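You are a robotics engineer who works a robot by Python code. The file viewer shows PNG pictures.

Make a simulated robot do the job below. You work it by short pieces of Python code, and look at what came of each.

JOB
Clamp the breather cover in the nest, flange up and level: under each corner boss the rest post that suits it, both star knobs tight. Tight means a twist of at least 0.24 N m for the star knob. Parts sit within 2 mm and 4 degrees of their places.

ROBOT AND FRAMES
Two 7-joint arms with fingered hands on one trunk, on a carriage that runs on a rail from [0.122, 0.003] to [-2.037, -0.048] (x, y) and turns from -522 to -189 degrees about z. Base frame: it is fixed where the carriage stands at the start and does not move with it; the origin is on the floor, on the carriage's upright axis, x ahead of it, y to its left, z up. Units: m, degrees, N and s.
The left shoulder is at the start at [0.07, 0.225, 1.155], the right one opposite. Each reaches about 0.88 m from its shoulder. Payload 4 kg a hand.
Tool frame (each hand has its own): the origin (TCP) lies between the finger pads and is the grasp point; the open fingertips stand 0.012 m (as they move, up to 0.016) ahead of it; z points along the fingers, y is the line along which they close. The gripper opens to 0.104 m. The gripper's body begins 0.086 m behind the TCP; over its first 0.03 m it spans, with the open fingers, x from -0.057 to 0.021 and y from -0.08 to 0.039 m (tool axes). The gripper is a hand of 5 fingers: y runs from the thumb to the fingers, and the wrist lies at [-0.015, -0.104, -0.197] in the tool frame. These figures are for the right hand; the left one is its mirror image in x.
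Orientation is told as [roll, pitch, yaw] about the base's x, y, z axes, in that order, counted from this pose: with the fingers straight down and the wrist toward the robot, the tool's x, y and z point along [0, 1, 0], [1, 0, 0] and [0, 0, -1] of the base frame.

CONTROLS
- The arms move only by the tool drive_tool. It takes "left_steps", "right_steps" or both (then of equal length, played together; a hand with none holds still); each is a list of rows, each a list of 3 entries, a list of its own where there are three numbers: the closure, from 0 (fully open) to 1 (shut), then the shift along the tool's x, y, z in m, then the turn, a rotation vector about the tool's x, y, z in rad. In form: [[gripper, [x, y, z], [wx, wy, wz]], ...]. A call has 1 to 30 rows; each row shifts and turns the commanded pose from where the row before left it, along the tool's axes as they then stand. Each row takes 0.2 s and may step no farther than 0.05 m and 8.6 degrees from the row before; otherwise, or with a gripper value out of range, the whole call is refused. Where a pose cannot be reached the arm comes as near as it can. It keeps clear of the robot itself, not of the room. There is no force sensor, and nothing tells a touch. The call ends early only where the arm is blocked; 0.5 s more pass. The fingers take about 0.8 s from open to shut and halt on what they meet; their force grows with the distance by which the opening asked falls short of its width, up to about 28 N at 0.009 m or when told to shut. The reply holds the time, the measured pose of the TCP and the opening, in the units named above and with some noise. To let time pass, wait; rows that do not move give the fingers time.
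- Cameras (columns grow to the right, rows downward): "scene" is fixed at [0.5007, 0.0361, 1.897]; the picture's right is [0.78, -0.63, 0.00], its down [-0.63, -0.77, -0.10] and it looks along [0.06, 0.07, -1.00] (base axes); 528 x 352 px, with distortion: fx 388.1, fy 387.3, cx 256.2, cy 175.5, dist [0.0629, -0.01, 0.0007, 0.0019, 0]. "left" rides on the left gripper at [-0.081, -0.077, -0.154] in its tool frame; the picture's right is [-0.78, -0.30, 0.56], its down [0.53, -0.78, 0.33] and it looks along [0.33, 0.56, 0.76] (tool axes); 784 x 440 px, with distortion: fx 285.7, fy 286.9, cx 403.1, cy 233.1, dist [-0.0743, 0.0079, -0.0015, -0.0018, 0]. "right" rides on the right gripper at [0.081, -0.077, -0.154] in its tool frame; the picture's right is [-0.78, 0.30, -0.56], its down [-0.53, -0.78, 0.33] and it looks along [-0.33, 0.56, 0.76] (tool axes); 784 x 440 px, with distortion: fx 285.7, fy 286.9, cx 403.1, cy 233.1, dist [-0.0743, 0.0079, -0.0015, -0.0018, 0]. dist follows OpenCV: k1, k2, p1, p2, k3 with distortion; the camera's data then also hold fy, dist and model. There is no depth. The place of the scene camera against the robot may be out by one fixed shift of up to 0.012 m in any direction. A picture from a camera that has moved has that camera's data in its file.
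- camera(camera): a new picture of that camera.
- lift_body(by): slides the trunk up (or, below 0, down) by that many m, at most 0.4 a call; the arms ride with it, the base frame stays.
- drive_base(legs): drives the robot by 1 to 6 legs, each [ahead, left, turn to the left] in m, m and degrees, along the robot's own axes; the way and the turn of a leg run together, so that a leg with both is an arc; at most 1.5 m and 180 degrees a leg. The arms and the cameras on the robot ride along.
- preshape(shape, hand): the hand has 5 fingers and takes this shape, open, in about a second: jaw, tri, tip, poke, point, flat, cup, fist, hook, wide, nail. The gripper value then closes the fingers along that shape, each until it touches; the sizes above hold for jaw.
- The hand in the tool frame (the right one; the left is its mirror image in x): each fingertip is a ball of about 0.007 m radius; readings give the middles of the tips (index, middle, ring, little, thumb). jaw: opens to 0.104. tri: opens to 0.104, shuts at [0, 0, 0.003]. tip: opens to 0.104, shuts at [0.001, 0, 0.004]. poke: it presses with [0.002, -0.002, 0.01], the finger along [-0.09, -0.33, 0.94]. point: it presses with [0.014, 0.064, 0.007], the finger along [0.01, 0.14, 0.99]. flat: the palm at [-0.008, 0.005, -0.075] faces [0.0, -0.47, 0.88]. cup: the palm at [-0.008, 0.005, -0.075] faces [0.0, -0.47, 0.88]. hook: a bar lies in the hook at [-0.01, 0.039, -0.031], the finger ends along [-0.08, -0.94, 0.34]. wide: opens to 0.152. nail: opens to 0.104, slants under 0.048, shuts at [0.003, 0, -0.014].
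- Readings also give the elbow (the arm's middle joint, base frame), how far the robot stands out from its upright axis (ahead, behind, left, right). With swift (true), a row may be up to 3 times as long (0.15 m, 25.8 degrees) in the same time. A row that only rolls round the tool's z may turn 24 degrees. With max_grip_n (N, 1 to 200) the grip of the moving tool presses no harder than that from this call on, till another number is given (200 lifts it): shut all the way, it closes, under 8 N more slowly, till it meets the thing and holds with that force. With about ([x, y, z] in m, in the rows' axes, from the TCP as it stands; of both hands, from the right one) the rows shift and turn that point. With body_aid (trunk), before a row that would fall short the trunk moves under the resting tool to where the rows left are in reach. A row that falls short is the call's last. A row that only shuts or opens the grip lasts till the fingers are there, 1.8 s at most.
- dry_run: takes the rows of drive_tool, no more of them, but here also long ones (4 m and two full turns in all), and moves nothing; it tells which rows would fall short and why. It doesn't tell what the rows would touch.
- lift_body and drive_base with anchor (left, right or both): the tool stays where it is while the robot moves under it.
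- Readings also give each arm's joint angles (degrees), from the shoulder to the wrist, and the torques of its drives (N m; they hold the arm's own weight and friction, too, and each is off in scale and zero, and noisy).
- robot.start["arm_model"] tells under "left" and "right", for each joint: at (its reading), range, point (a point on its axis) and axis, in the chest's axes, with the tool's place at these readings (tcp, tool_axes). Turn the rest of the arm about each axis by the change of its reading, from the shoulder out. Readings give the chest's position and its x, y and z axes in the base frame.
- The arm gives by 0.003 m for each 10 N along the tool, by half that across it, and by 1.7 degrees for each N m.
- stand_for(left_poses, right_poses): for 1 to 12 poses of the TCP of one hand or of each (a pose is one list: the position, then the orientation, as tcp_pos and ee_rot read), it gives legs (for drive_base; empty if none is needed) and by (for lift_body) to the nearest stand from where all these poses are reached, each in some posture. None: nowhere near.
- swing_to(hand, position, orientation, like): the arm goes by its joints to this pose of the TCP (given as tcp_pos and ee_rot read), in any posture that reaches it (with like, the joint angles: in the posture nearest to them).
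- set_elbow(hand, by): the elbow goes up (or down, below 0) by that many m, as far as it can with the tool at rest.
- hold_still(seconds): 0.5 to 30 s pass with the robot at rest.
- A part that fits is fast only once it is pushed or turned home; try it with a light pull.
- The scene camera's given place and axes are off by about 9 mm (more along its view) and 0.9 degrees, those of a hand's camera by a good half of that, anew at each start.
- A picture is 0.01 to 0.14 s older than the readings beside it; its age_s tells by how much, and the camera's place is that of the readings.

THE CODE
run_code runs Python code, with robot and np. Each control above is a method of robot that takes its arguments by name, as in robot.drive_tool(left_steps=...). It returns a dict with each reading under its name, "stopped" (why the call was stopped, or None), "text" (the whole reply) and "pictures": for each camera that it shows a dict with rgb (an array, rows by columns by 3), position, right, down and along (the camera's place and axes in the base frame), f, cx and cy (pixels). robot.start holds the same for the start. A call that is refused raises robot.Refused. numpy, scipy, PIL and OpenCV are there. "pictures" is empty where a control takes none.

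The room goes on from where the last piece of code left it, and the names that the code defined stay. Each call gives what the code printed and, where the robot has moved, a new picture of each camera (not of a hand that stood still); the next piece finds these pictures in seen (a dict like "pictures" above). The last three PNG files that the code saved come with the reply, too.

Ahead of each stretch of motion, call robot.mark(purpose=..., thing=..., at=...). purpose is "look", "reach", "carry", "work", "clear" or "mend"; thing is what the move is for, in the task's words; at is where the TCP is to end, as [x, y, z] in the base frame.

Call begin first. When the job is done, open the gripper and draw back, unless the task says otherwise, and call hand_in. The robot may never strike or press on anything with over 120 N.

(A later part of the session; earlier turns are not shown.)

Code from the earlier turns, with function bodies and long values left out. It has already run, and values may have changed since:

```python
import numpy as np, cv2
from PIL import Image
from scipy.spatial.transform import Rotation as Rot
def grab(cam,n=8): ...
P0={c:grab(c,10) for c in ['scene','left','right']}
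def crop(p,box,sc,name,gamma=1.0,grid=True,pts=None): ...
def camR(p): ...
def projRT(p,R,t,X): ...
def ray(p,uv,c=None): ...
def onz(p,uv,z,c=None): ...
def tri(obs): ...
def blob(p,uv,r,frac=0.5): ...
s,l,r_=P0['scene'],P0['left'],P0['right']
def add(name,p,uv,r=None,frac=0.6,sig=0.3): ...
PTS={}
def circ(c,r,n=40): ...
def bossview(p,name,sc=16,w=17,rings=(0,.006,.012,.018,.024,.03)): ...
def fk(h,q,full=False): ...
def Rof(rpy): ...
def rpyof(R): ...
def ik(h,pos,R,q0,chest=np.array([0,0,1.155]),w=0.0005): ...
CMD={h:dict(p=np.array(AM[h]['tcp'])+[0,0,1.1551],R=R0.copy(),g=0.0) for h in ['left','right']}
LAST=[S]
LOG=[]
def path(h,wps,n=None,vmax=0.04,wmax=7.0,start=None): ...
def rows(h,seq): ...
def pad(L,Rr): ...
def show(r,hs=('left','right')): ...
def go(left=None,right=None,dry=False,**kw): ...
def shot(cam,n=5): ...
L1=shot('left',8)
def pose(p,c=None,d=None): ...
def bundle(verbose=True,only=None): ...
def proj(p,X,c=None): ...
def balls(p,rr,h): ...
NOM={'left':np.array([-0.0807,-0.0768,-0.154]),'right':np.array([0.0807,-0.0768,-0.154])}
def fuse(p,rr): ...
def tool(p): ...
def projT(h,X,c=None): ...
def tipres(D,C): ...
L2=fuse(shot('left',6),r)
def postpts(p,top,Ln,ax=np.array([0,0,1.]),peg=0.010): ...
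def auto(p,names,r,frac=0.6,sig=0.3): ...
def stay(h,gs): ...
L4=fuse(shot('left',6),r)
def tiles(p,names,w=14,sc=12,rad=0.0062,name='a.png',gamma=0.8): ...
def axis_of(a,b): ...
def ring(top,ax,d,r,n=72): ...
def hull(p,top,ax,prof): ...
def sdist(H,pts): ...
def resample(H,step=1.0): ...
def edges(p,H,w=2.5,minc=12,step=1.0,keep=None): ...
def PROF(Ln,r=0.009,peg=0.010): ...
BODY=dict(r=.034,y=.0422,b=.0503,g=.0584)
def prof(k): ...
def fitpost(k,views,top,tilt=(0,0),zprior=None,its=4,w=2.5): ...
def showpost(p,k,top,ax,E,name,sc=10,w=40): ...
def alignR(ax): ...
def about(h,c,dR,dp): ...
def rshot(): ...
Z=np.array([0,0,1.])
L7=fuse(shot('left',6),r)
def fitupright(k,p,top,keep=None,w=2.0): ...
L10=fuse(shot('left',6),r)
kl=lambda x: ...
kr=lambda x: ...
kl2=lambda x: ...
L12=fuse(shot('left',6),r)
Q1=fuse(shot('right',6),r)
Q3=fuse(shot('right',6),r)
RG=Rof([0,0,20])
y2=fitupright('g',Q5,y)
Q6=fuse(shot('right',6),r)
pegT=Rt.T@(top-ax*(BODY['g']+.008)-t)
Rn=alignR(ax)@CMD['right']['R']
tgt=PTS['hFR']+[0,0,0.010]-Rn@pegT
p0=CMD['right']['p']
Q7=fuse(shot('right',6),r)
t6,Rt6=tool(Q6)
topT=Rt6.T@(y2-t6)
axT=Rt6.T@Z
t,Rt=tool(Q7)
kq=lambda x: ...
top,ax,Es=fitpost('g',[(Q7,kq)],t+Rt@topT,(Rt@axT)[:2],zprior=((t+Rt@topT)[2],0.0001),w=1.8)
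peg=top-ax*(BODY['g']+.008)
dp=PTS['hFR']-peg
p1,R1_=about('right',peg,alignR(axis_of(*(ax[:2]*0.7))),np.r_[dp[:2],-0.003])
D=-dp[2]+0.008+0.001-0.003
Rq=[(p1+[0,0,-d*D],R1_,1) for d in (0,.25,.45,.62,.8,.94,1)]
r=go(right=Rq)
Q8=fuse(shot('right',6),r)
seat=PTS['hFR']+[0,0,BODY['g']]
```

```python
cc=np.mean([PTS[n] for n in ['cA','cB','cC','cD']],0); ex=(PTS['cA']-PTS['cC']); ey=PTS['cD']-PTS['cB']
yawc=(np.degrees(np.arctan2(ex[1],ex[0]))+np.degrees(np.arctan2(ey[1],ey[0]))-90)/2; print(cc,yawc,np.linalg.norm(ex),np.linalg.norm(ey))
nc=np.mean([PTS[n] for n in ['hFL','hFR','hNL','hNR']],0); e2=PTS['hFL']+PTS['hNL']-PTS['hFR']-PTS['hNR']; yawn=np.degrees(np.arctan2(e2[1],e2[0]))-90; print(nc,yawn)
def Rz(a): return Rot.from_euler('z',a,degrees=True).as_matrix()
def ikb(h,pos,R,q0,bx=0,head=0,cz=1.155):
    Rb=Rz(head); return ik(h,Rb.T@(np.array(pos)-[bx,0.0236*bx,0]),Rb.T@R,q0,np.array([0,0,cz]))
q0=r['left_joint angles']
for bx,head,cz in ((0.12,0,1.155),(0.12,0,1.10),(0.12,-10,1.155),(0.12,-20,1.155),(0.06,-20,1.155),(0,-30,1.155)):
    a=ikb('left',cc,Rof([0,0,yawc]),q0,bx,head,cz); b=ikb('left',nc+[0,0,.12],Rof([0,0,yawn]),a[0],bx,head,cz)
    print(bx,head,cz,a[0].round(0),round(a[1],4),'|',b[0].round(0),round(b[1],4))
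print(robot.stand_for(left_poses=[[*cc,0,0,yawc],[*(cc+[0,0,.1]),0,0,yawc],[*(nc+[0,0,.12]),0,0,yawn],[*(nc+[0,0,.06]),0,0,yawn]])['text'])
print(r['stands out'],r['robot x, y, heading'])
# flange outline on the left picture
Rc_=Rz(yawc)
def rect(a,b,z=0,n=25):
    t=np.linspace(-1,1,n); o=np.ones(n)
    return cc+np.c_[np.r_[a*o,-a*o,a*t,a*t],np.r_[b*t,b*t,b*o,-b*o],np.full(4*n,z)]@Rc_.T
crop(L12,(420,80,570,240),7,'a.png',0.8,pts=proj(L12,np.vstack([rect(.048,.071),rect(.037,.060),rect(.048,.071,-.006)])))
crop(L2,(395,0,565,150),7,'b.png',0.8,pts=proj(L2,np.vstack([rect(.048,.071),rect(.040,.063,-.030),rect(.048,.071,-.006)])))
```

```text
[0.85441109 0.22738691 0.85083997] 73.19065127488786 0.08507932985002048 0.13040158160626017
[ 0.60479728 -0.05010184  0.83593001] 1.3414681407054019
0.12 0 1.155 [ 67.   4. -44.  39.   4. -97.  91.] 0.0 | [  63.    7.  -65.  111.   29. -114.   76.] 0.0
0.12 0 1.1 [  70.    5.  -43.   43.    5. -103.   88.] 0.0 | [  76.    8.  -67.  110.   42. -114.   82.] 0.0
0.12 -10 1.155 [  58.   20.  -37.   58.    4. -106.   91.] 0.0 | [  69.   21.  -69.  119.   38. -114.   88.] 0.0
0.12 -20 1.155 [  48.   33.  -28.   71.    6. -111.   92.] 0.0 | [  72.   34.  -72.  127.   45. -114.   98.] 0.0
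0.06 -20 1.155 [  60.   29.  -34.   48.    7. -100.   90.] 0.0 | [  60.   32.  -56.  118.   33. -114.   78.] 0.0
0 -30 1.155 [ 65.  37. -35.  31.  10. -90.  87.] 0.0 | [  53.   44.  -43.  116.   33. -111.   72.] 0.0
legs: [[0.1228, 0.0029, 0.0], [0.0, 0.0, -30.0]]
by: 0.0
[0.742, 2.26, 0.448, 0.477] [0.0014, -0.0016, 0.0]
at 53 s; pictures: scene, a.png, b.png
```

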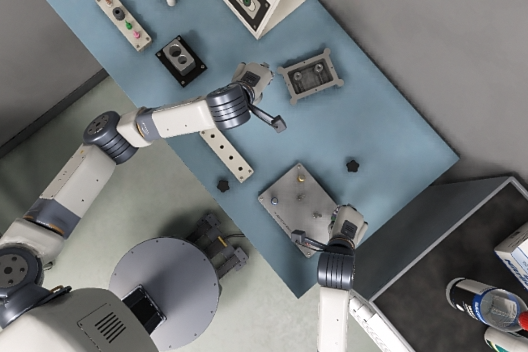

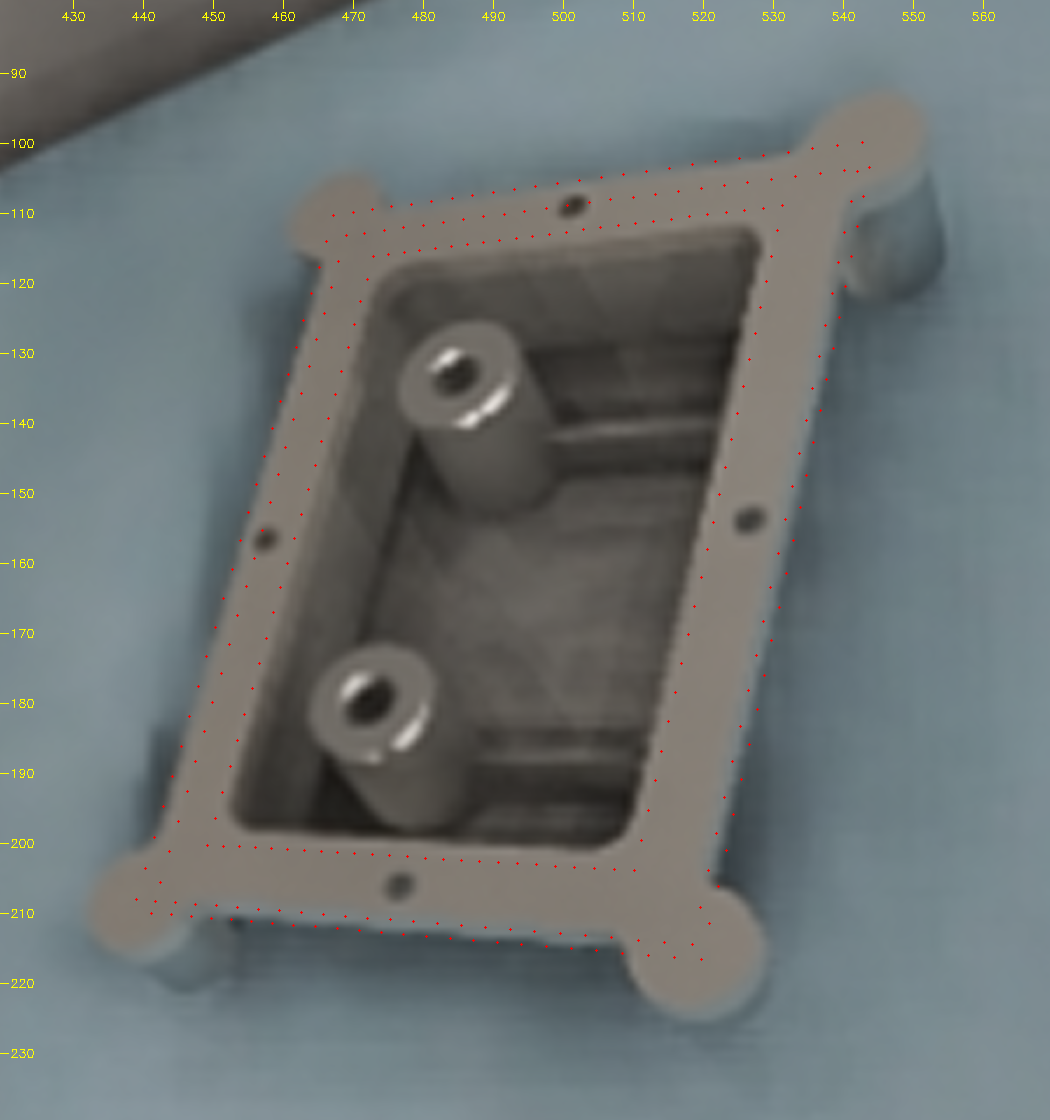

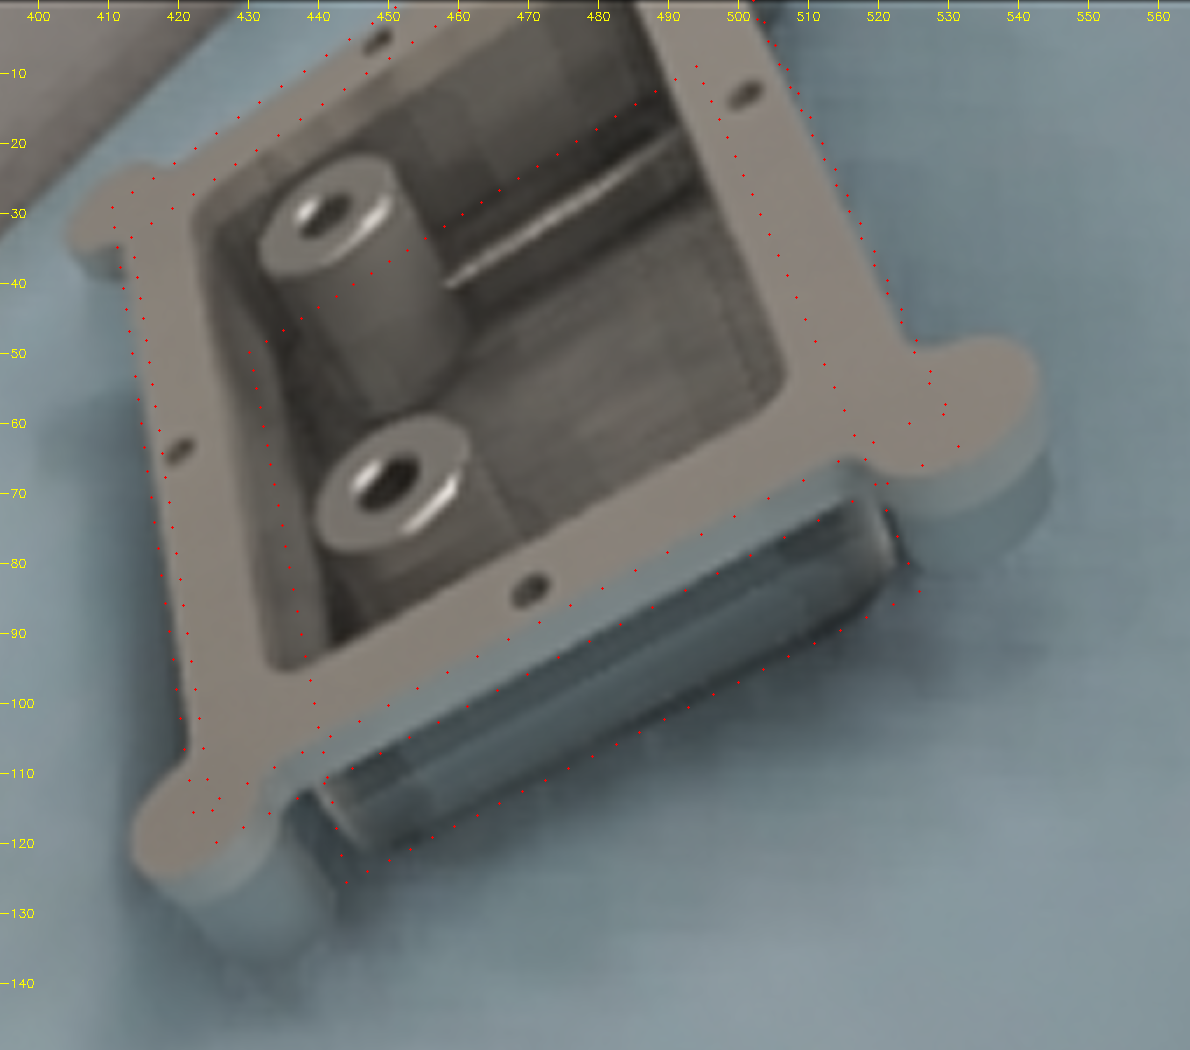

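```python
print('table far edge',onz(s,[(325,8),(400,95),(459,158),(298,298),(100,62)],0.821).round(3))
print('bottle base',tri([(Q3,(668,243)),(s,(461,293))]).round(3), 'box',tri([(Q1,(674,159)),(Q3,(664,104))]).round(3))
print('trolley corner',tri([(Q1,(581,109)),(Q3,(597,67)),(s,(513,177))]).round(3))
print('sign top corner',tri([(L1,(167,1)),(P0['left'],(286,66)),(L12,(243,15))]).round(3),'sign low corner',tri([(L1,(347,131)),(P0['left'],(376,139)),(L12,(388,127))]).round(3))
for yaw in (30,45,60):
  for pos in ([0.66,-0.30,0.97],[0.68,-0.27,0.94]):
    Rr=Rof([0,0,yaw]); cam=np.array(pos)+Rr@NOM['right']
    print(yaw,pos,cam.round(3),projT('right',(np.array([PTS['sL'],PTS['sR'],nc+[0,0,.12],PTS['hNR'],PTS['hFR']])-pos)@Rr).round(0).tolist(), ikb('right',pos,Rr,r['right_joint angles'],0.02)[0].round(0))
```

```text
table far edge [[ 1.025  0.361  0.821]
 [ 1.026  0.028  0.821]
 [ 1.034 -0.21   0.821]
 [ 0.442 -0.227  0.821]
 [ 0.421  0.637  0.821]]
bottle base [ 0.751 -0.414  0.972] box [ 0.983 -0.384  1.024]
trolley corner [ 1.027 -0.289  0.97 ]
sign top corner [0.964 0.416 1.083] sign low corner [1.006 0.417 0.819]
30 [0.66, -0.3, 0.97] [ 0.553 -0.269  1.124] [[141.0, 16.0], [179.0, 81.0], [130.0, -4.0], [128.0, 195.0], [236.0, 162.0]] [ 63.  51. -47.  87.  74. -73.  -4.]
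30 [0.68, -0.27, 0.94] [ 0.573 -0.239  1.094] [[120.0, 11.0], [165.0, 88.0], [100.0, -16.0], [107.0, 221.0], [234.0, 178.0]] [ 63.  46. -50.  83.  70. -69.  -3.]
45 [0.66, -0.3, 0.97] [ 0.549 -0.297  1.124] [[233.0, 17.0], [249.0, 72.0], [229.0, -4.0], [179.0, 159.0], [279.0, 154.0]] [ 63.  48. -43.  80.  82. -77. -24.]
45 [0.68, -0.27, 0.94] [ 0.569 -0.267  1.094] [[218.0, 6.0], [235.0, 70.0], [209.0, -22.0], [155.0, 173.0], [273.0, 165.0]] [ 62.  43. -45.  77.  79. -74. -24.]
60 [0.66, -0.3, 0.97] [ 0.552 -0.326  1.124] [[307.0, 34.0], [309.0, 78.0], [308.0, 13.0], [231.0, 141.0], [318.0, 157.0]] [ 64.  44. -39.  72.  86. -85. -43.]
60 [0.68, -0.27, 0.94] [ 0.572 -0.296  1.094] [[297.0, 20.0], [298.0, 71.0], [295.0, -8.0], [207.0, 144.0], [310.0, 162.0]] [ 63.  39. -41.  68.  84. -81. -43.]
at 53 s; pictures: none, as the robot has not moved
```

```python
S6=shot('scene',6)
crop(S6,(320,160,528,352),5,'a.png',0.6)
crop(Q3,(430,40,784,440),3,'b.png',0.6)
print(onz(s,[(513,177),(372,305),(410,352)],0.97).round(3))
print(r['right_elbow'],[x['right_elbow'] for x in LOG[-9:]])
```

```text
[[ 1.027 -0.289  0.97 ]
 [ 0.574 -0.31   0.97 ]
 [ 0.573 -0.441  0.97 ]]
[0.3328, -0.397, 1.0205] [[0.3792, -0.3698, 1.149], [0.3687, -0.3581, 1.0521], [0.3609, -0.3545, 1.0324], [0.3162, -0.4116, 1.0138], [0.314, -0.4135, 1.0088], [0.3683, -0.3117, 1.0105], [0.3578, -0.3114, 0.9959], [0.3363, -0.3952, 1.03], [0.3328, -0.397, 1.0205]]
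at 53 s; pictures: a.png, b.png
```

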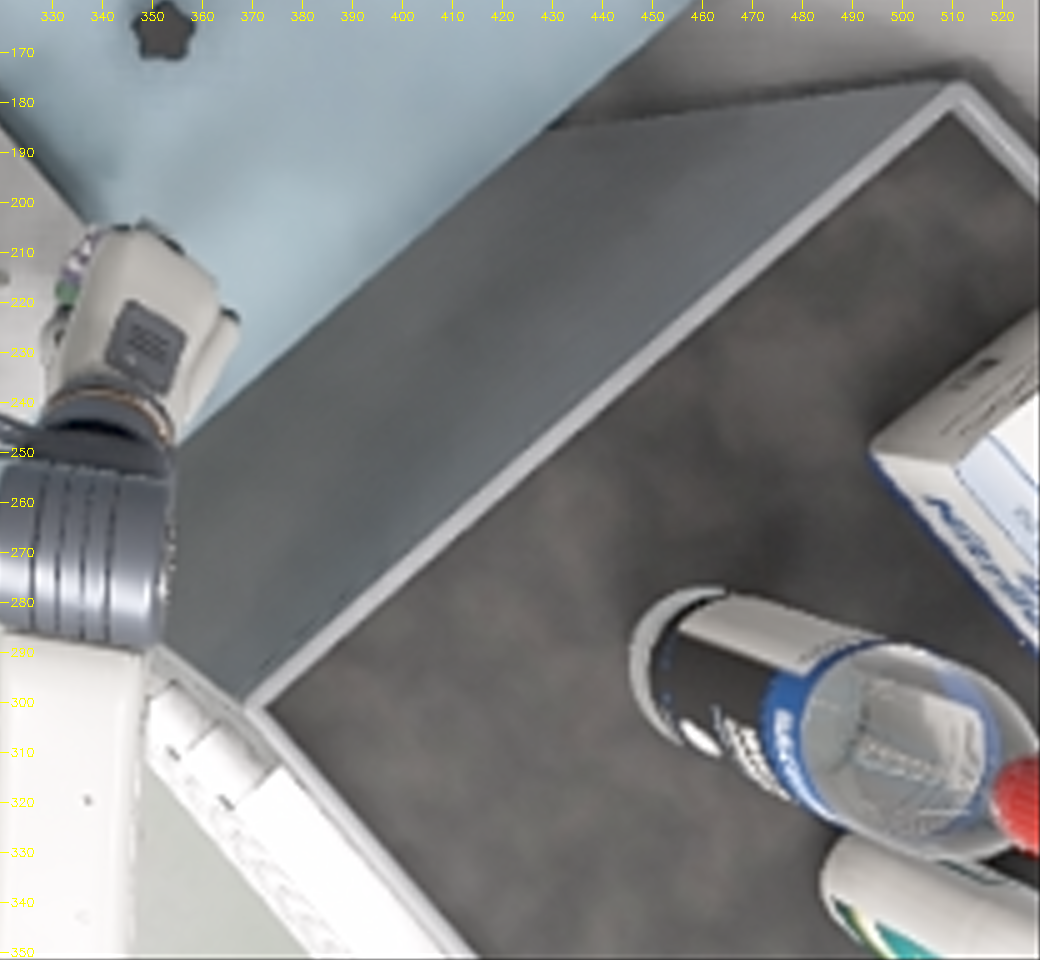

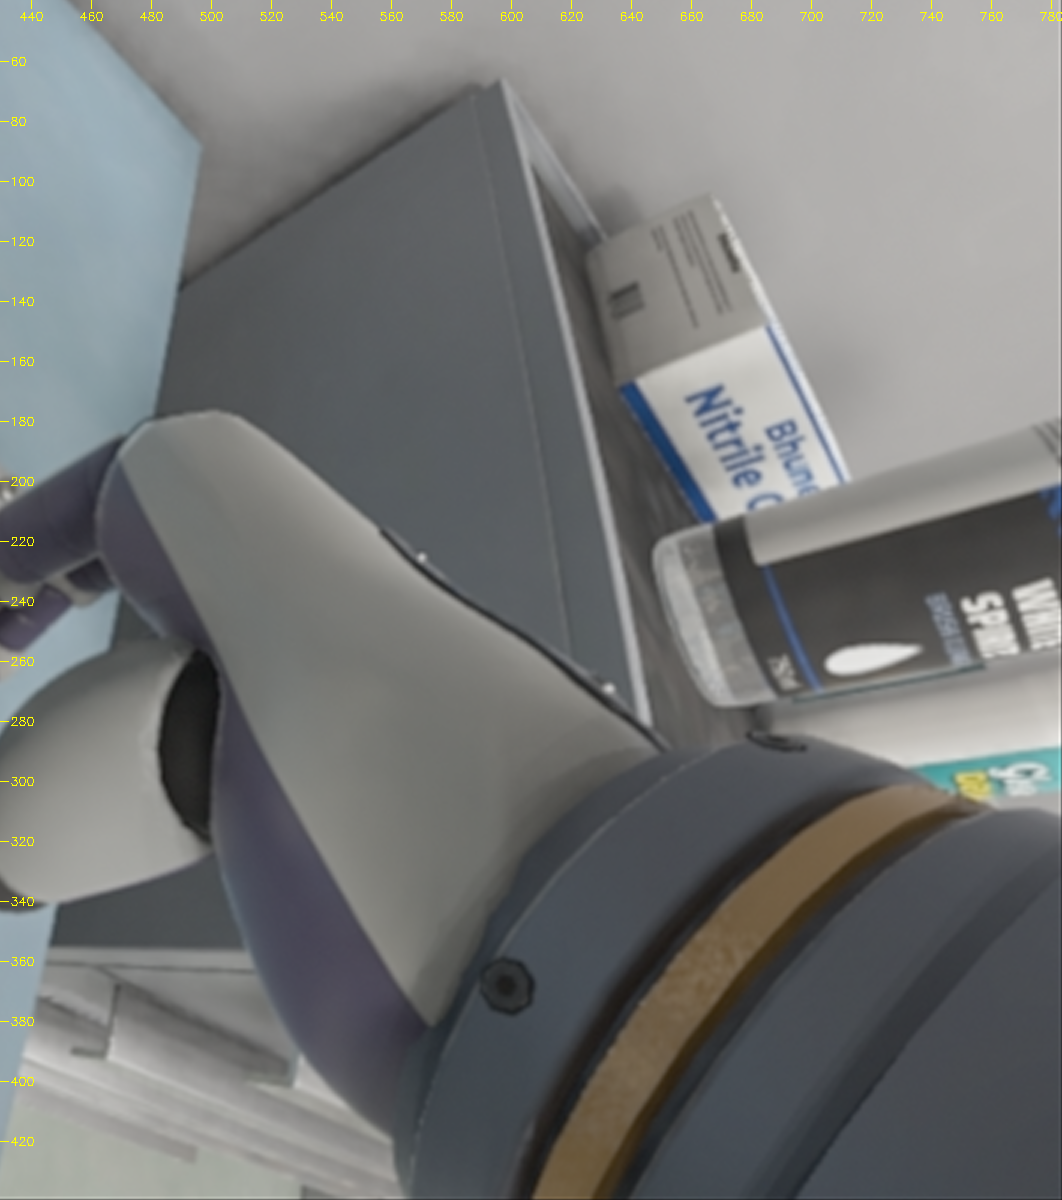

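```python
robot.mark(purpose='clear',thing='green rest post',at=[0.53,-0.25,1.07])
p0=CMD['right']['p']; Rc=CMD['right']['R']
Rq=stay('right',[0.8,0.64])+path('right',[(p0+[0,0,0.03],Rc,0.6),((0.625,-0.15,0.985),Rof([0,0,17]),0.55),((0.53,-0.25,1.07),Rof([0,0,12]),0.45)],n=11,start=dict(p=p0,R=Rc,g=0.64))
r=go(right=Rq); print(r['right_elbow'])
Q9=fuse(shot('right',6),r)
pts=np.vstack([resample(hull(Q9,PTS[h]+[0,0,BODY[k]],Z,prof(k)),1.5)[0] for h,k in (('hFR','g'),('hNR','r'),('hFL','y'),('hNL','b'))])
u=proj(Q9,nc)[0].astype(int)
crop(Q9,(u[0]-110,u[1]-100,u[0]+110,u[1]+100),5,'a.png',0.8,pts=pts)
```

```text
right tcp [0.5307, -0.2484, 1.068] cmd [ 0.53 -0.25  1.07] rot [0.2, 0.1, 11.9] cmd [ 0.  0. 12.] gap 0.0567
   tips [[0.0091, 0.0354, 0.0043], [-0.0095, 0.0354, 0.004], [-0.0253, -0.0069, -0.0545], [-0.0372, -0.0092, -0.0624], [-0.0009, -0.0357, 0.0033]]
   q [71.0, 57.5, -45.6, 116.4, 68.8, -91.0, 37.3] tau [9.18, 0.24, 6.22, -0.66, -0.52, 0.06, -0.13]
stopped None clock 57.4 chest [0.0006, 0.0, 1.1566]
[0.26, -0.5044, 1.1086]
at 57 s; pictures: scene, right, a.png
```

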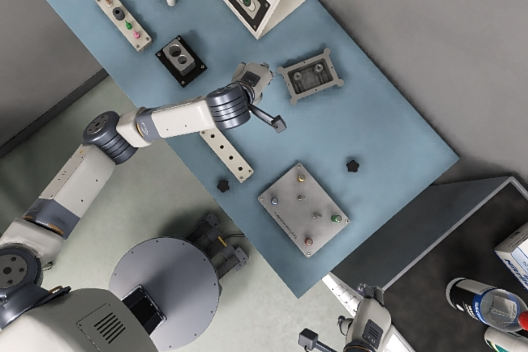

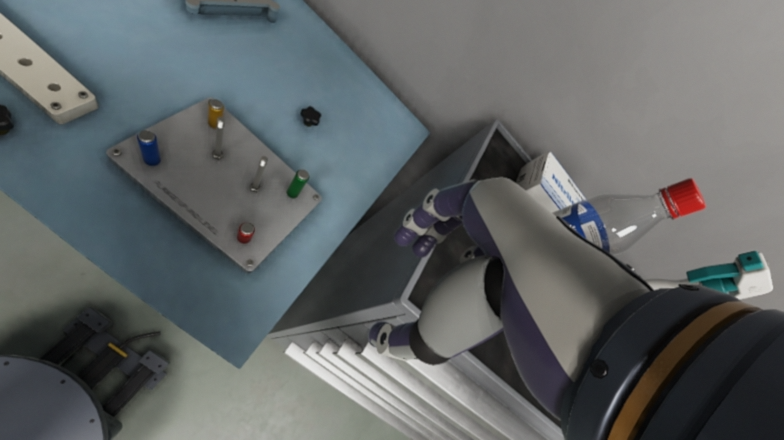

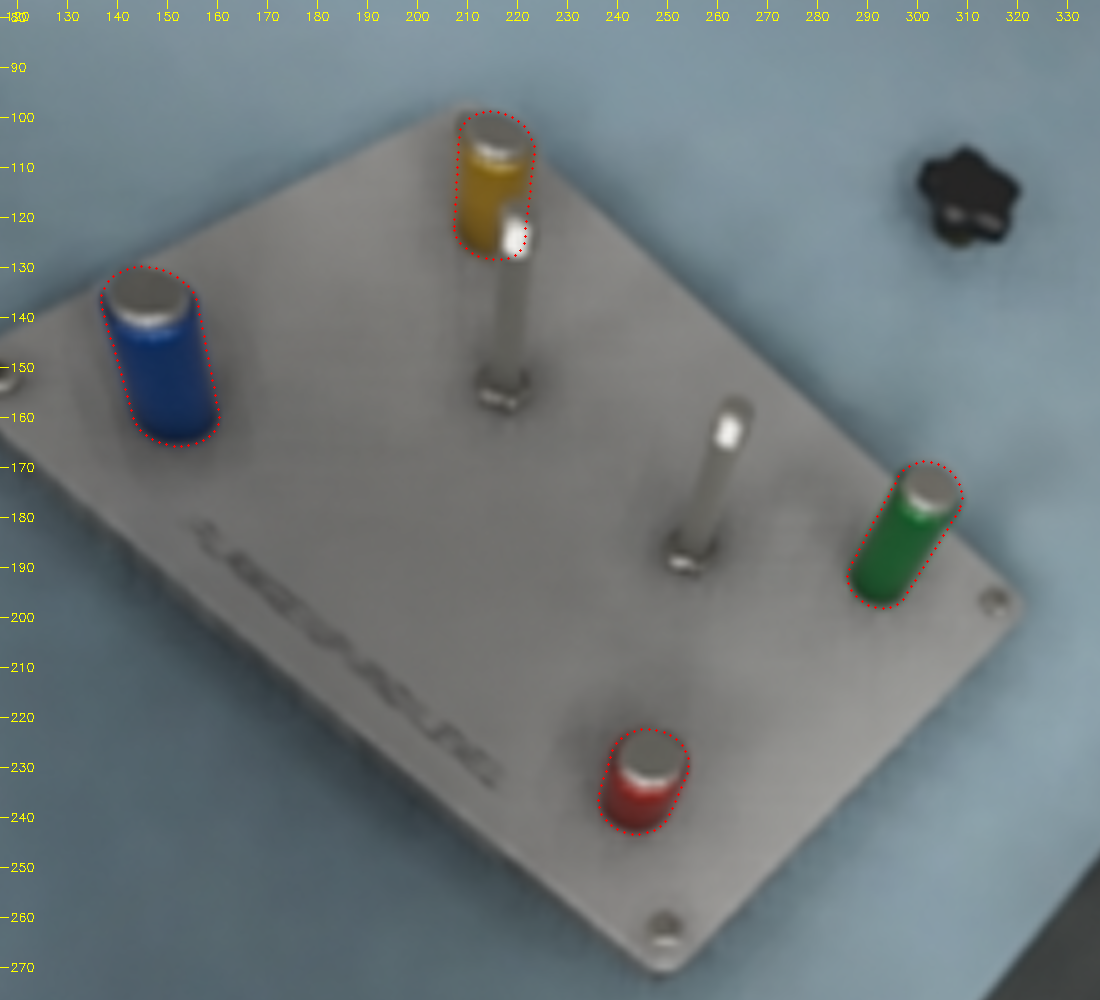

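```python
zs=nc[2]+0.003
for n,u in dict(wFL=(298.8,166),wNL=(260.8,198.3),wFR=(346.2,220.6),wNR=(308.2,253.2)).items(): PTS[n]=onz(s,[u],zs); print(n,(PTS[n]-nc)@Rz(yawn))
def tiles2(lst,name,w=13,sc=10,rad=0.0045,ncol=6,gamma=0.8):
    ims=[]
    for p,n in lst:
        X=PTS[n] if isinstance(n,str) else n; u=proj(p,X)[0]; box=(int(round(u[0]))-w,int(round(u[1]))-w,int(round(u[0]))+w,int(round(u[1]))+w)
        ims.append(crop(p,box,sc,None,gamma,True,pts=proj(p,np.vstack([circ(X,rad,24),X]))))
        print(n if isinstance(n,str) else '',u.round(1),end='; ')
    while len(ims)%ncol: ims.append(ims[0]*0)
    Image.fromarray(np.vstack([np.hstack(ims[i:i+ncol]) for i in range(0,len(ims),ncol)])).save(name)
tiles2([(L4,'wFR'),(L4,'wNR'),(L4,'wNL'),(L7,'wFL'),(L7,'wNR'),(L10,'wFR'),(Q1,'wFR'),(Q3,'wNL'),(Q3,'wFL'),(Q3,'wNR'),(Q7,'wNL'),(P0['left'],'wFL')],'a.png',ncol=4,w=14,sc=11)
bundle(only=['boreB','boreD','AB','BC','CD','AD'])
tiles2([(L1,'boreB'),(L1,'boreD'),(L2,'boreB'),(L2,'boreD'),(L12,'boreB'),(L12,'boreD')],'b.png',ncol=3,w=16,sc=12,rad=0.011)
```

```text
wFL [0.0687295  0.09885935 0.003     ]
wNL [-0.06966709  0.09836103  0.003     ]
wFR [ 0.06904608 -0.09796763  0.003     ]
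wNR [-0.06766873 -0.0975824   0.003     ]
wFR [553.4  92.3]; wNR [678.4 199.1]; wNL [437.6 340.3]; wFL [418.1 217.1]; wNR [691.9 201.6]; wFR [631.4 143.6]; wFR [306.8 360.3]; wNL [119.7 189.1]; wFL [255.3  65.3]; wNR [393.1 330.2]; wNL [ 42.8 224.5]; wFL [622.  108.1]; AD [0.8002 0.295  0.8499] [[-0.4, -0.1], [0.2, 0.0], [0.0, -0.1]]
AB [0.9363 0.2531 0.8495] [[0.0, 0.1], [-0.1, 0.3], [-0.4, -0.1]]
BC [0.9077 0.1608 0.8508] [[0.0, 0.0], [0.0, 0.0], [-0.1, 0.0]]
CD [0.7715 0.2013 0.8512] [[-0.2, 0.1], [0.2, 0.0], [-0.1, -0.0]]
boreD [0.8273 0.2498 0.852 ] [[-0.1, -0.2], [-0.1, 0.4], [-0.2, -0.3]]
boreB [0.8887 0.2314 0.8519] [[-0.1, 0.0], [-0.0, 0.4], [-0.4, -0.2]]
cost 31.8 {'scene': ([-1.7, 7.4, -11.6], [-0.18, 0.39, -0.22]), 'left': ([0.3, 3.0, 4.2], [-0.05, -0.21, 0.03]), 'right': ([0.4, -1.3, -6.9], [-0.52, 0.12, -0.01])}
[('r', [-0.1, 0.4, -0.3], [0.01, 0.01, 0.0]), ('l', [0.2, -0.2, 0.2], [-0.01, -0.02, -0.01]), ('l', [0.1, 0.5, 0.2], [0.01, -0.02, 0.04]), ('l', [-0.1, 0.1, -0.1], [0.01, 0.02, 0.01])]
boreB [458.9  68.9]; boreD [468.3 106.7]; boreB [440.8  29.2]; boreD [449.7  67.3]; boreB [484.5 132.7]; boreD [472.2 179.4];
at 57 s; pictures: a.png, b.png
```

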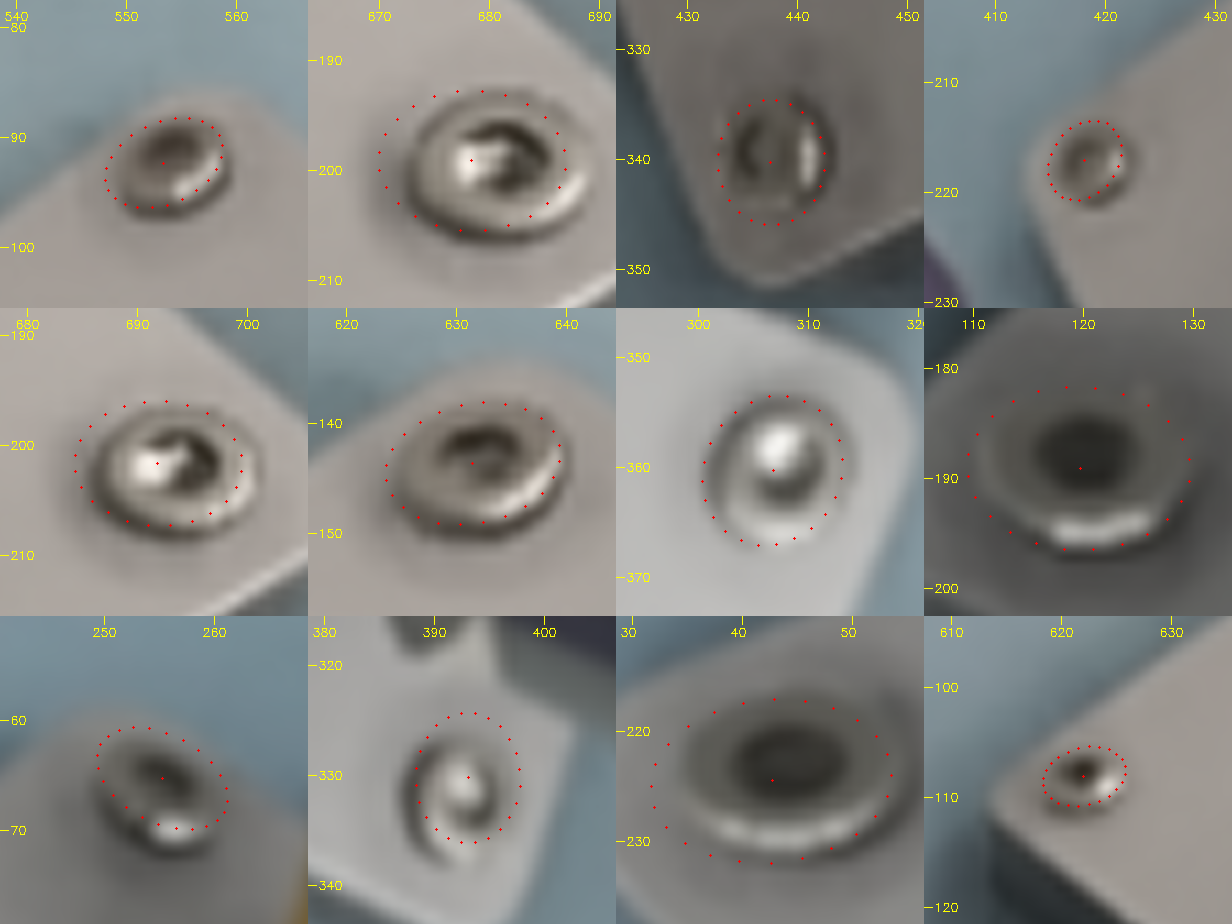

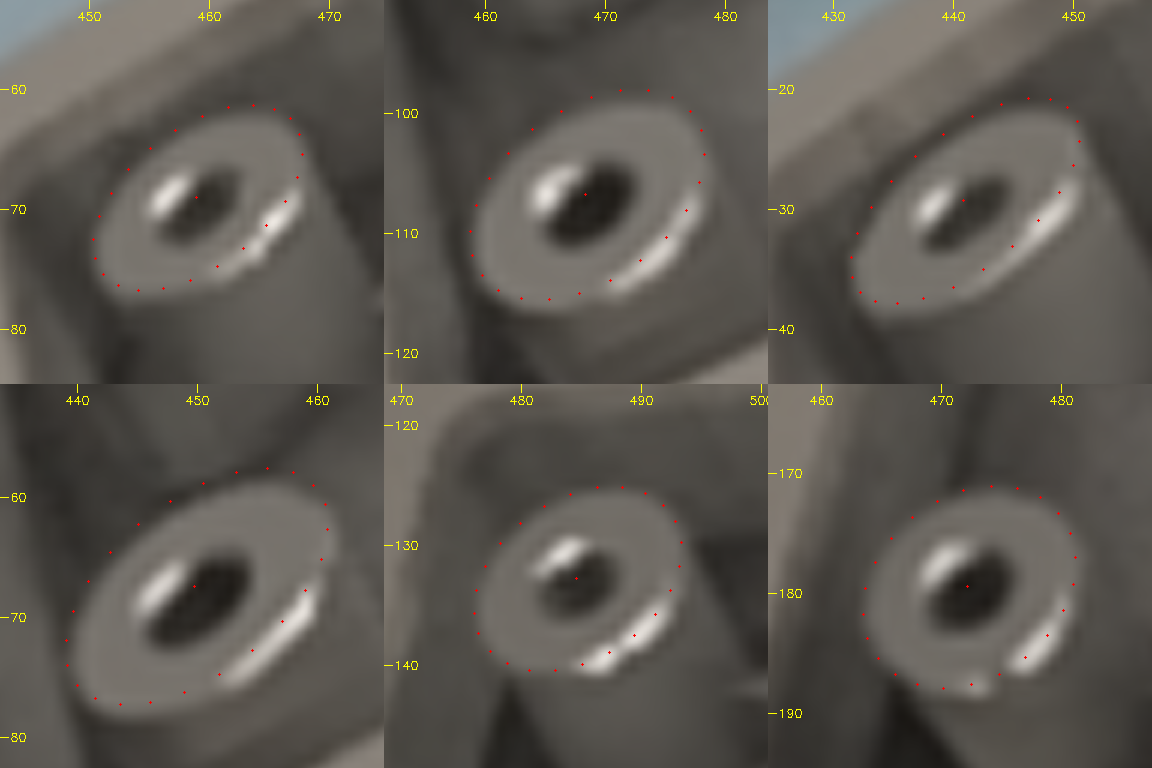

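```python
for p,n,u in [(L4,'wFR',(554.2,92.2)),(L4,'wNR',(680.8,199.2)),(L4,'wNL',(437.8,339.3)),(L7,'wFL',(418.5,217.2)),(L7,'wNR',(693.5,202)),(L10,'wFR',(632.2,143.6)),(Q1,'wFR',(307.4,359.8)),(Q3,'wNL',(120.2,187.8)),(Q3,'wFL',(255.3,65.4)),(Q3,'wNR',(392.6,331.8)),(Q7,'wNL',(44.4,222.8)),(P0['left'],'wFL',(622,108.2))]: add(n,p,u,sig=.4)
for n,u in dict(wFL=(298.8,166),wNL=(260.8,198.3),wFR=(346.2,220.6),wNR=(308.2,253.2)).items(): add(n,s,u,sig=.6)
for p,n,u in [(L1,'boreB',(459,69.4)),(L1,'boreD',(468.4,107.4)),(L2,'boreB',(440.9,30)),(L2,'boreD',(449.9,68.2)),(L12,'boreB',(484.7,132.8)),(L12,'boreD',(472.4,179.5))]: add(n,p,u,sig=.3)
bundle(only=['wFL','wNL','wFR','wNR','boreB','boreD','sL','sR'])
def frames():
    global cc,yawc,nc,yawn
    cc=np.mean([PTS[n] for n in ['cA','cB','cC','cD']],0); ex=(PTS['cA']-PTS['cC']); ey=PTS['cD']-PTS['cB']
    yawc=(np.degrees(np.arctan2(ex[1],ex[0]))+np.degrees(np.arctan2(ey[1],ey[0]))-90)/2
    nc=np.mean([PTS[n] for n in ['hFL','hFR','hNL','hNR']],0); e2=PTS['hFL']+PTS['hNL']-PTS['hFR']-PTS['hNR']; yawn=np.degrees(np.arctan2(e2[1],e2[0]))-90
frames()
for n in ['wFL','wNL','wFR','wNR','sL','sR','hFL','hNR']: print(n,((PTS[n]-nc)@Rz(yawn)*1000).round(1))
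for n in ['boreB','boreD','cA','cB','cC','cD']: print(n,((PTS[n]-cc)@Rz(yawc)*1000).round(1))
robot.mark(purpose='reach',thing='breather cover',at=[0.80,0.253,0.98])
r=robot.drive_base(legs=[[0.12,0.0028,0]]); LAST[0]=r; show(r); print(r['robot x, y, heading'],r['text'][:300])
```

```text
sL [ 0.6181 -0.0177  0.9134] [[-0.5, -0.3], [0.0, -0.2], [0.0, 0.1], [-0.3, -0.2], [0.2, 0.1], [-0.1, -0.0], [0.1, -0.1]]
sR [ 0.6199 -0.0817  0.9127] [[-0.1, 0.2], [0.4, -0.0], [-0.0, 0.2], [0.4, -0.2], [-0.1, -0.1], [0.3, 0.2], [-0.4, -0.2]]
boreD [0.8276 0.25   0.851 ] [[-0.1, -0.2], [0.1, 0.7], [-0.1, -0.0], [-0.0, -0.1], [-0.0, 0.0], [-0.1, 0.0]]
boreB [0.8891 0.2315 0.851 ] [[-0.0, -0.0], [0.1, 0.5], [-0.3, 0.0], [-0.1, 0.0], [-0.0, -0.1], [-0.0, 0.0]]
wFR [ 0.6766 -0.1473  0.8377] [[-0.1, 0.1], [-0.1, -0.0], [0.1, 0.1], [0.2, 0.1]]
wNR [ 0.5393 -0.1515  0.8354] [[-0.1, 0.2], [0.1, -0.0], [0.1, -0.1], [0.3, 0.5]]
wNL [0.5338 0.0471 0.838 ] [[-0.5, 0.1], [-0.0, 0.0], [0.1, 0.3], [0.2, -0.4]]
wFL [0.6713 0.0503 0.8385] [[-0.1, -0.0], [-0.0, 0.1], [0.0, 0.0], [0.0, 0.0]]
cost 35.8 {'scene': ([-1.7, 6.3, -11.9], [-0.24, 0.39, -0.23]), 'left': ([0.4, 2.9, 4.1], [-0.06, -0.23, 0.04]), 'right': ([0.4, -1.2, -6.8], [-0.52, 0.12, -0.05])}
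[('r', [-0.1, 0.3, -0.4], [0.0, 0.01, 0.02]), ('l', [0.3, -0.2, 0.2], [-0.01, -0.02, -0.02]), ('l', [0.1, 0.5, 0.2], [0.01, -0.02, 0.03]), ('l', [-0.2, 0.2, -0.1], [0.01, 0.02, 0.01])]
wFL [68.8 98.8  2.5]
wNL [-68.7  98.8   2.1]
wFR [ 69.5 -98.8   1.8]
wNR [-67.8 -99.8  -0.5]
sL [14.1 32.1 77.4]
sR [ 14.4 -32.   76.7]
hFL [47.9 70.9 -0. ]
hNR [-47.9 -70.8   0. ]
boreB [ 14.  -32.2   0.1]
boreD [13.9 32.1  0.1]
cA [42.6  0.1  0. ]
cB [ -0.  -65.2   0. ]
cC [-42.5   0.   -0. ]
cD [-0.  65.1  0. ]
left tcp [0.8005, 0.255, 0.9799] cmd [0.68 0.25 0.98] rot [-0.2, 0.0, 25.0] cmd [ 0.  0. 25.] gap 0.0622
   tips [[-0.0083, 0.0383, 0.0044], [0.0075, 0.0369, 0.0038], [0.0255, -0.0069, -0.0547], [0.0359, -0.008, -0.0624], [-0.0002, -0.0393, 0.0028]]
   q [60.0, 27.0, -36.1, 86.1, 23.1, -100.2, 48.5] tau [17.92, 1.39, 5.16, 4.4, -0.44, 0.62, -0.04]
right tcp [0.6508, -0.2447, 1.0682] cmd [ 0.53 -0.25  1.07] rot [0.3, 0.1, 12.0] cmd [ 0.  0. 12.] gap 0.0567
   tips [[0.0091, 0.0354, 0.0043], [-0.0095, 0.0354, 0.004], [-0.0253, -0.0069, -0.0545], [-0.0372, -0.0092, -0.0624], [-0.0009, -0.0357, 0.0033]]
   q [71.0, 57.5, -45.7, 116.4, 68.8, -91.0, 37.3] tau [9.24, 0.76, 5.23, -0.35, -0.7, 0.21, -0.17]
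stopped None clock 59.3 chest [0.1203, 0.0017, 1.1564]
[0.1239, -0.0023, -0.2] clock: 59.3
left_tcp_pos: [0.8005, 0.255, 0.9799]
left_ee_rot: [-0.2, 0.0, 25.0]
left_finger_gap: 0.0622
left_shape: tri
left_fingertips: [[-0.0083, 0.0383, 0.0044], [0.0075, 0.0369, 0.0038], [0.0255, -0.0069, -0.0547], [0.0359, -0.008, -0.0624], [-0.0002, -0.0393, 0.0028]]
left_joint angles: [60.0,
at 59 s; pictures: scene, right, left
```

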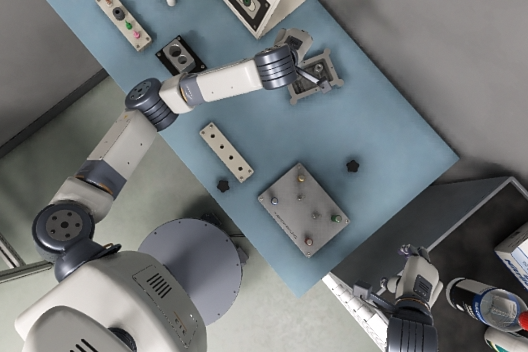

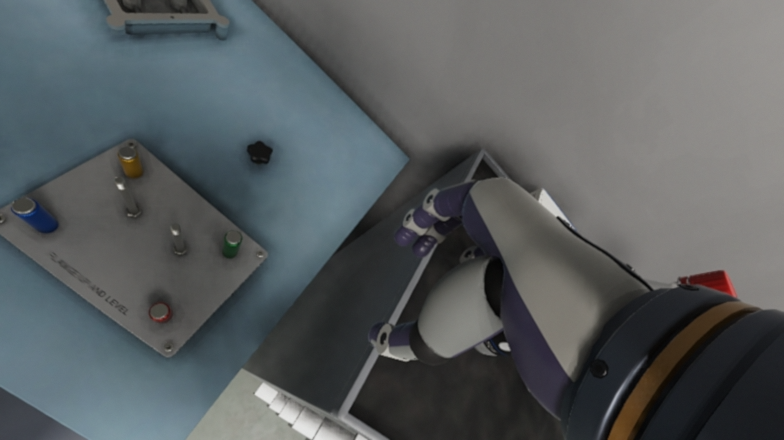

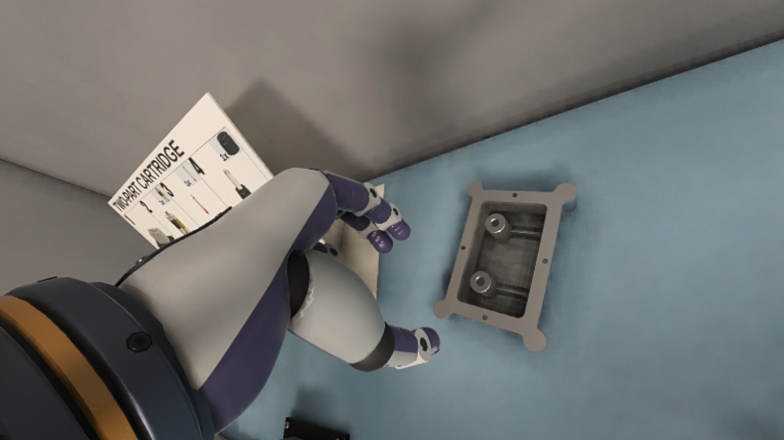

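```python
L13=fuse(shot('left',6),r); Q10=fuse(shot('right',4),r)
for h,p in (('left',L13),('right',Q10)):
    t,Rt=tool(p); print(h,t,rpyof(Rt))
dsh=(tool(L13)[0]-tool(L12)[0]); print(dsh, tool(Q10)[0]-tool(Q9)[0])
CMD['left']['p']=CMD['left']['p']+np.r_[dsh[:2],0]; CMD['right']['p']=CMD['right']['p']+np.r_[(tool(Q10)[0]-tool(Q9)[0])[:2],0]
auto(L13,['cA','cB','cC','cD'],6.5)
bundle(only=['cA','cB','cC','cD']); frames(); print(cc,yawc)
RC=Rof([0,0,yawc])
Lq=path('left',[(cc+[-0.01,0.004,0.075],Rof([0,0,yawc-10]),0.05),(cc+[0,0,0.030],RC,0.0)],n=10); Lq+=Lq[-1:]
go(left=Lq,dry=True);
```

```text
left [0.80086523 0.25575533 0.98063988] [-2.89732622e-03  8.67840065e-02  2.50328493e+01]
right [ 0.6511402  -0.24513098  1.06816135] [ 0.13153545 -0.08012568 11.94775524]
[ 1.20584029e-01  5.45285191e-03 -1.05307746e-04] [1.20807541e-01 3.31320017e-03 1.08767554e-04]
cA [464.1 246.7] [-1.3  0.7]
cB [515.8 194. ] [-1.4  0.7]
cC [546.2 260.2] [-1.5  0.4]
cD [486.  316.8] [-1.6  0.3]
cA [0.8659 0.2683 0.8514] [[0.2, -0.0], [-0.2, -0.1], [0.5, -0.1], [-0.1, 0.1], [-0.1, 0.1], [0.1, 0.1], [0.1, -0.1]]
cB [0.9161 0.2087 0.8514] [[0.0, -0.0], [-0.0, -0.1], [0.1, 0.0], [0.1, -0.0], [-0.1, 0.0], [-0.1, 0.1], [0.1, -0.1]]
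cC [0.8415 0.1869 0.8513] [[0.1, -0.0], [-0.0, -0.0], [0.1, 0.1], [0.0, -0.1], [-0.0, -0.1], [-0.1, 0.0], [-0.0, 0.1]]
cD [0.7915 0.2463 0.8513] [[0.1, 0.2], [-0.0, -0.1], [0.0, 0.1], [-0.1, 0.0], [-0.0, -0.0], [-0.0, -0.0], [0.2, 0.0]]
cost 38.9 {'scene': ([-1.6, 5.9, -12.2], [-0.27, 0.37, -0.28]), 'left': ([0.4, 2.8, 3.7], [-0.09, -0.23, 0.01]), 'right': ([0.5, -1.1, -7.0], [-0.49, 0.11, -0.08])}
[('l', [0.2, -0.1, 0.2], [-0.01, -0.02, -0.01]), ('l', [0.0, 0.6, 0.2], [0.01, -0.02, 0.04]), ('l', [-0.3, 0.4, -0.2], [0.02, 0.03, 0.02]), ('l', [0.1, -0.7, -0.1], [-0.04, -0.0, -0.01])]
[0.85374096 0.22757136 0.85134137] 73.28335418548909
every row is in reach
left fingertips at the last pose, as now bent (base frame): [[0.873, 0.26, 0.877], [0.857, 0.264, 0.877], [0.828, 0.227, 0.936], [0.817, 0.229, 0.943], [0.843, 0.189, 0.879]]
at 59 s; pictures: scene
```

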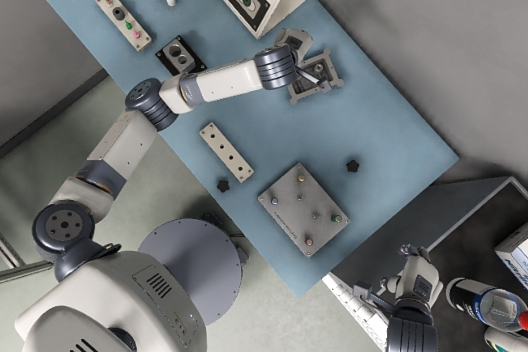

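```python
robot.mark(purpose='reach',thing='breather cover',at=(cc+[0,0,-0.002]).tolist())
r=go(left=Lq)
L14=fuse(shot('left',6),r); t,Rt=tool(L14); print(t,rpyof(Rt))
crop(L14,(300,150,600,440),4,'a.png',0.8,pts=proj(L14,np.array([PTS[n] for n in ['cA','cB','cC','cD','boreB','boreD']])))
```

```text
left tcp [0.8526, 0.2277, 0.8814] cmd [0.8537 0.2276 0.8813] rot [-0.2, 0.1, 73.4] cmd [ 0.   0.  73.3] gap 0.1029
   tips [[-0.0089, 0.0565, 0.0032], [0.0094, 0.0588, 0.0044], [0.0255, -0.0069, -0.0547], [0.0359, -0.008, -0.0624], [0.0, -0.0598, 0.0021]]
   q [66.9, 4.2, -39.4, 42.5, 0.4, -101.5, 88.2] tau [20.66, -0.02, 1.94, 6.53, -0.8, -0.06, -0.06]
stopped None clock 61.7 chest [0.1231, 0.0027, 1.1555]
[0.8528994  0.22782545 0.88200139] [-9.15521417e-02  5.11178827e-02  7.34012264e+01]
at 62 s; pictures: scene, left, a.png
```

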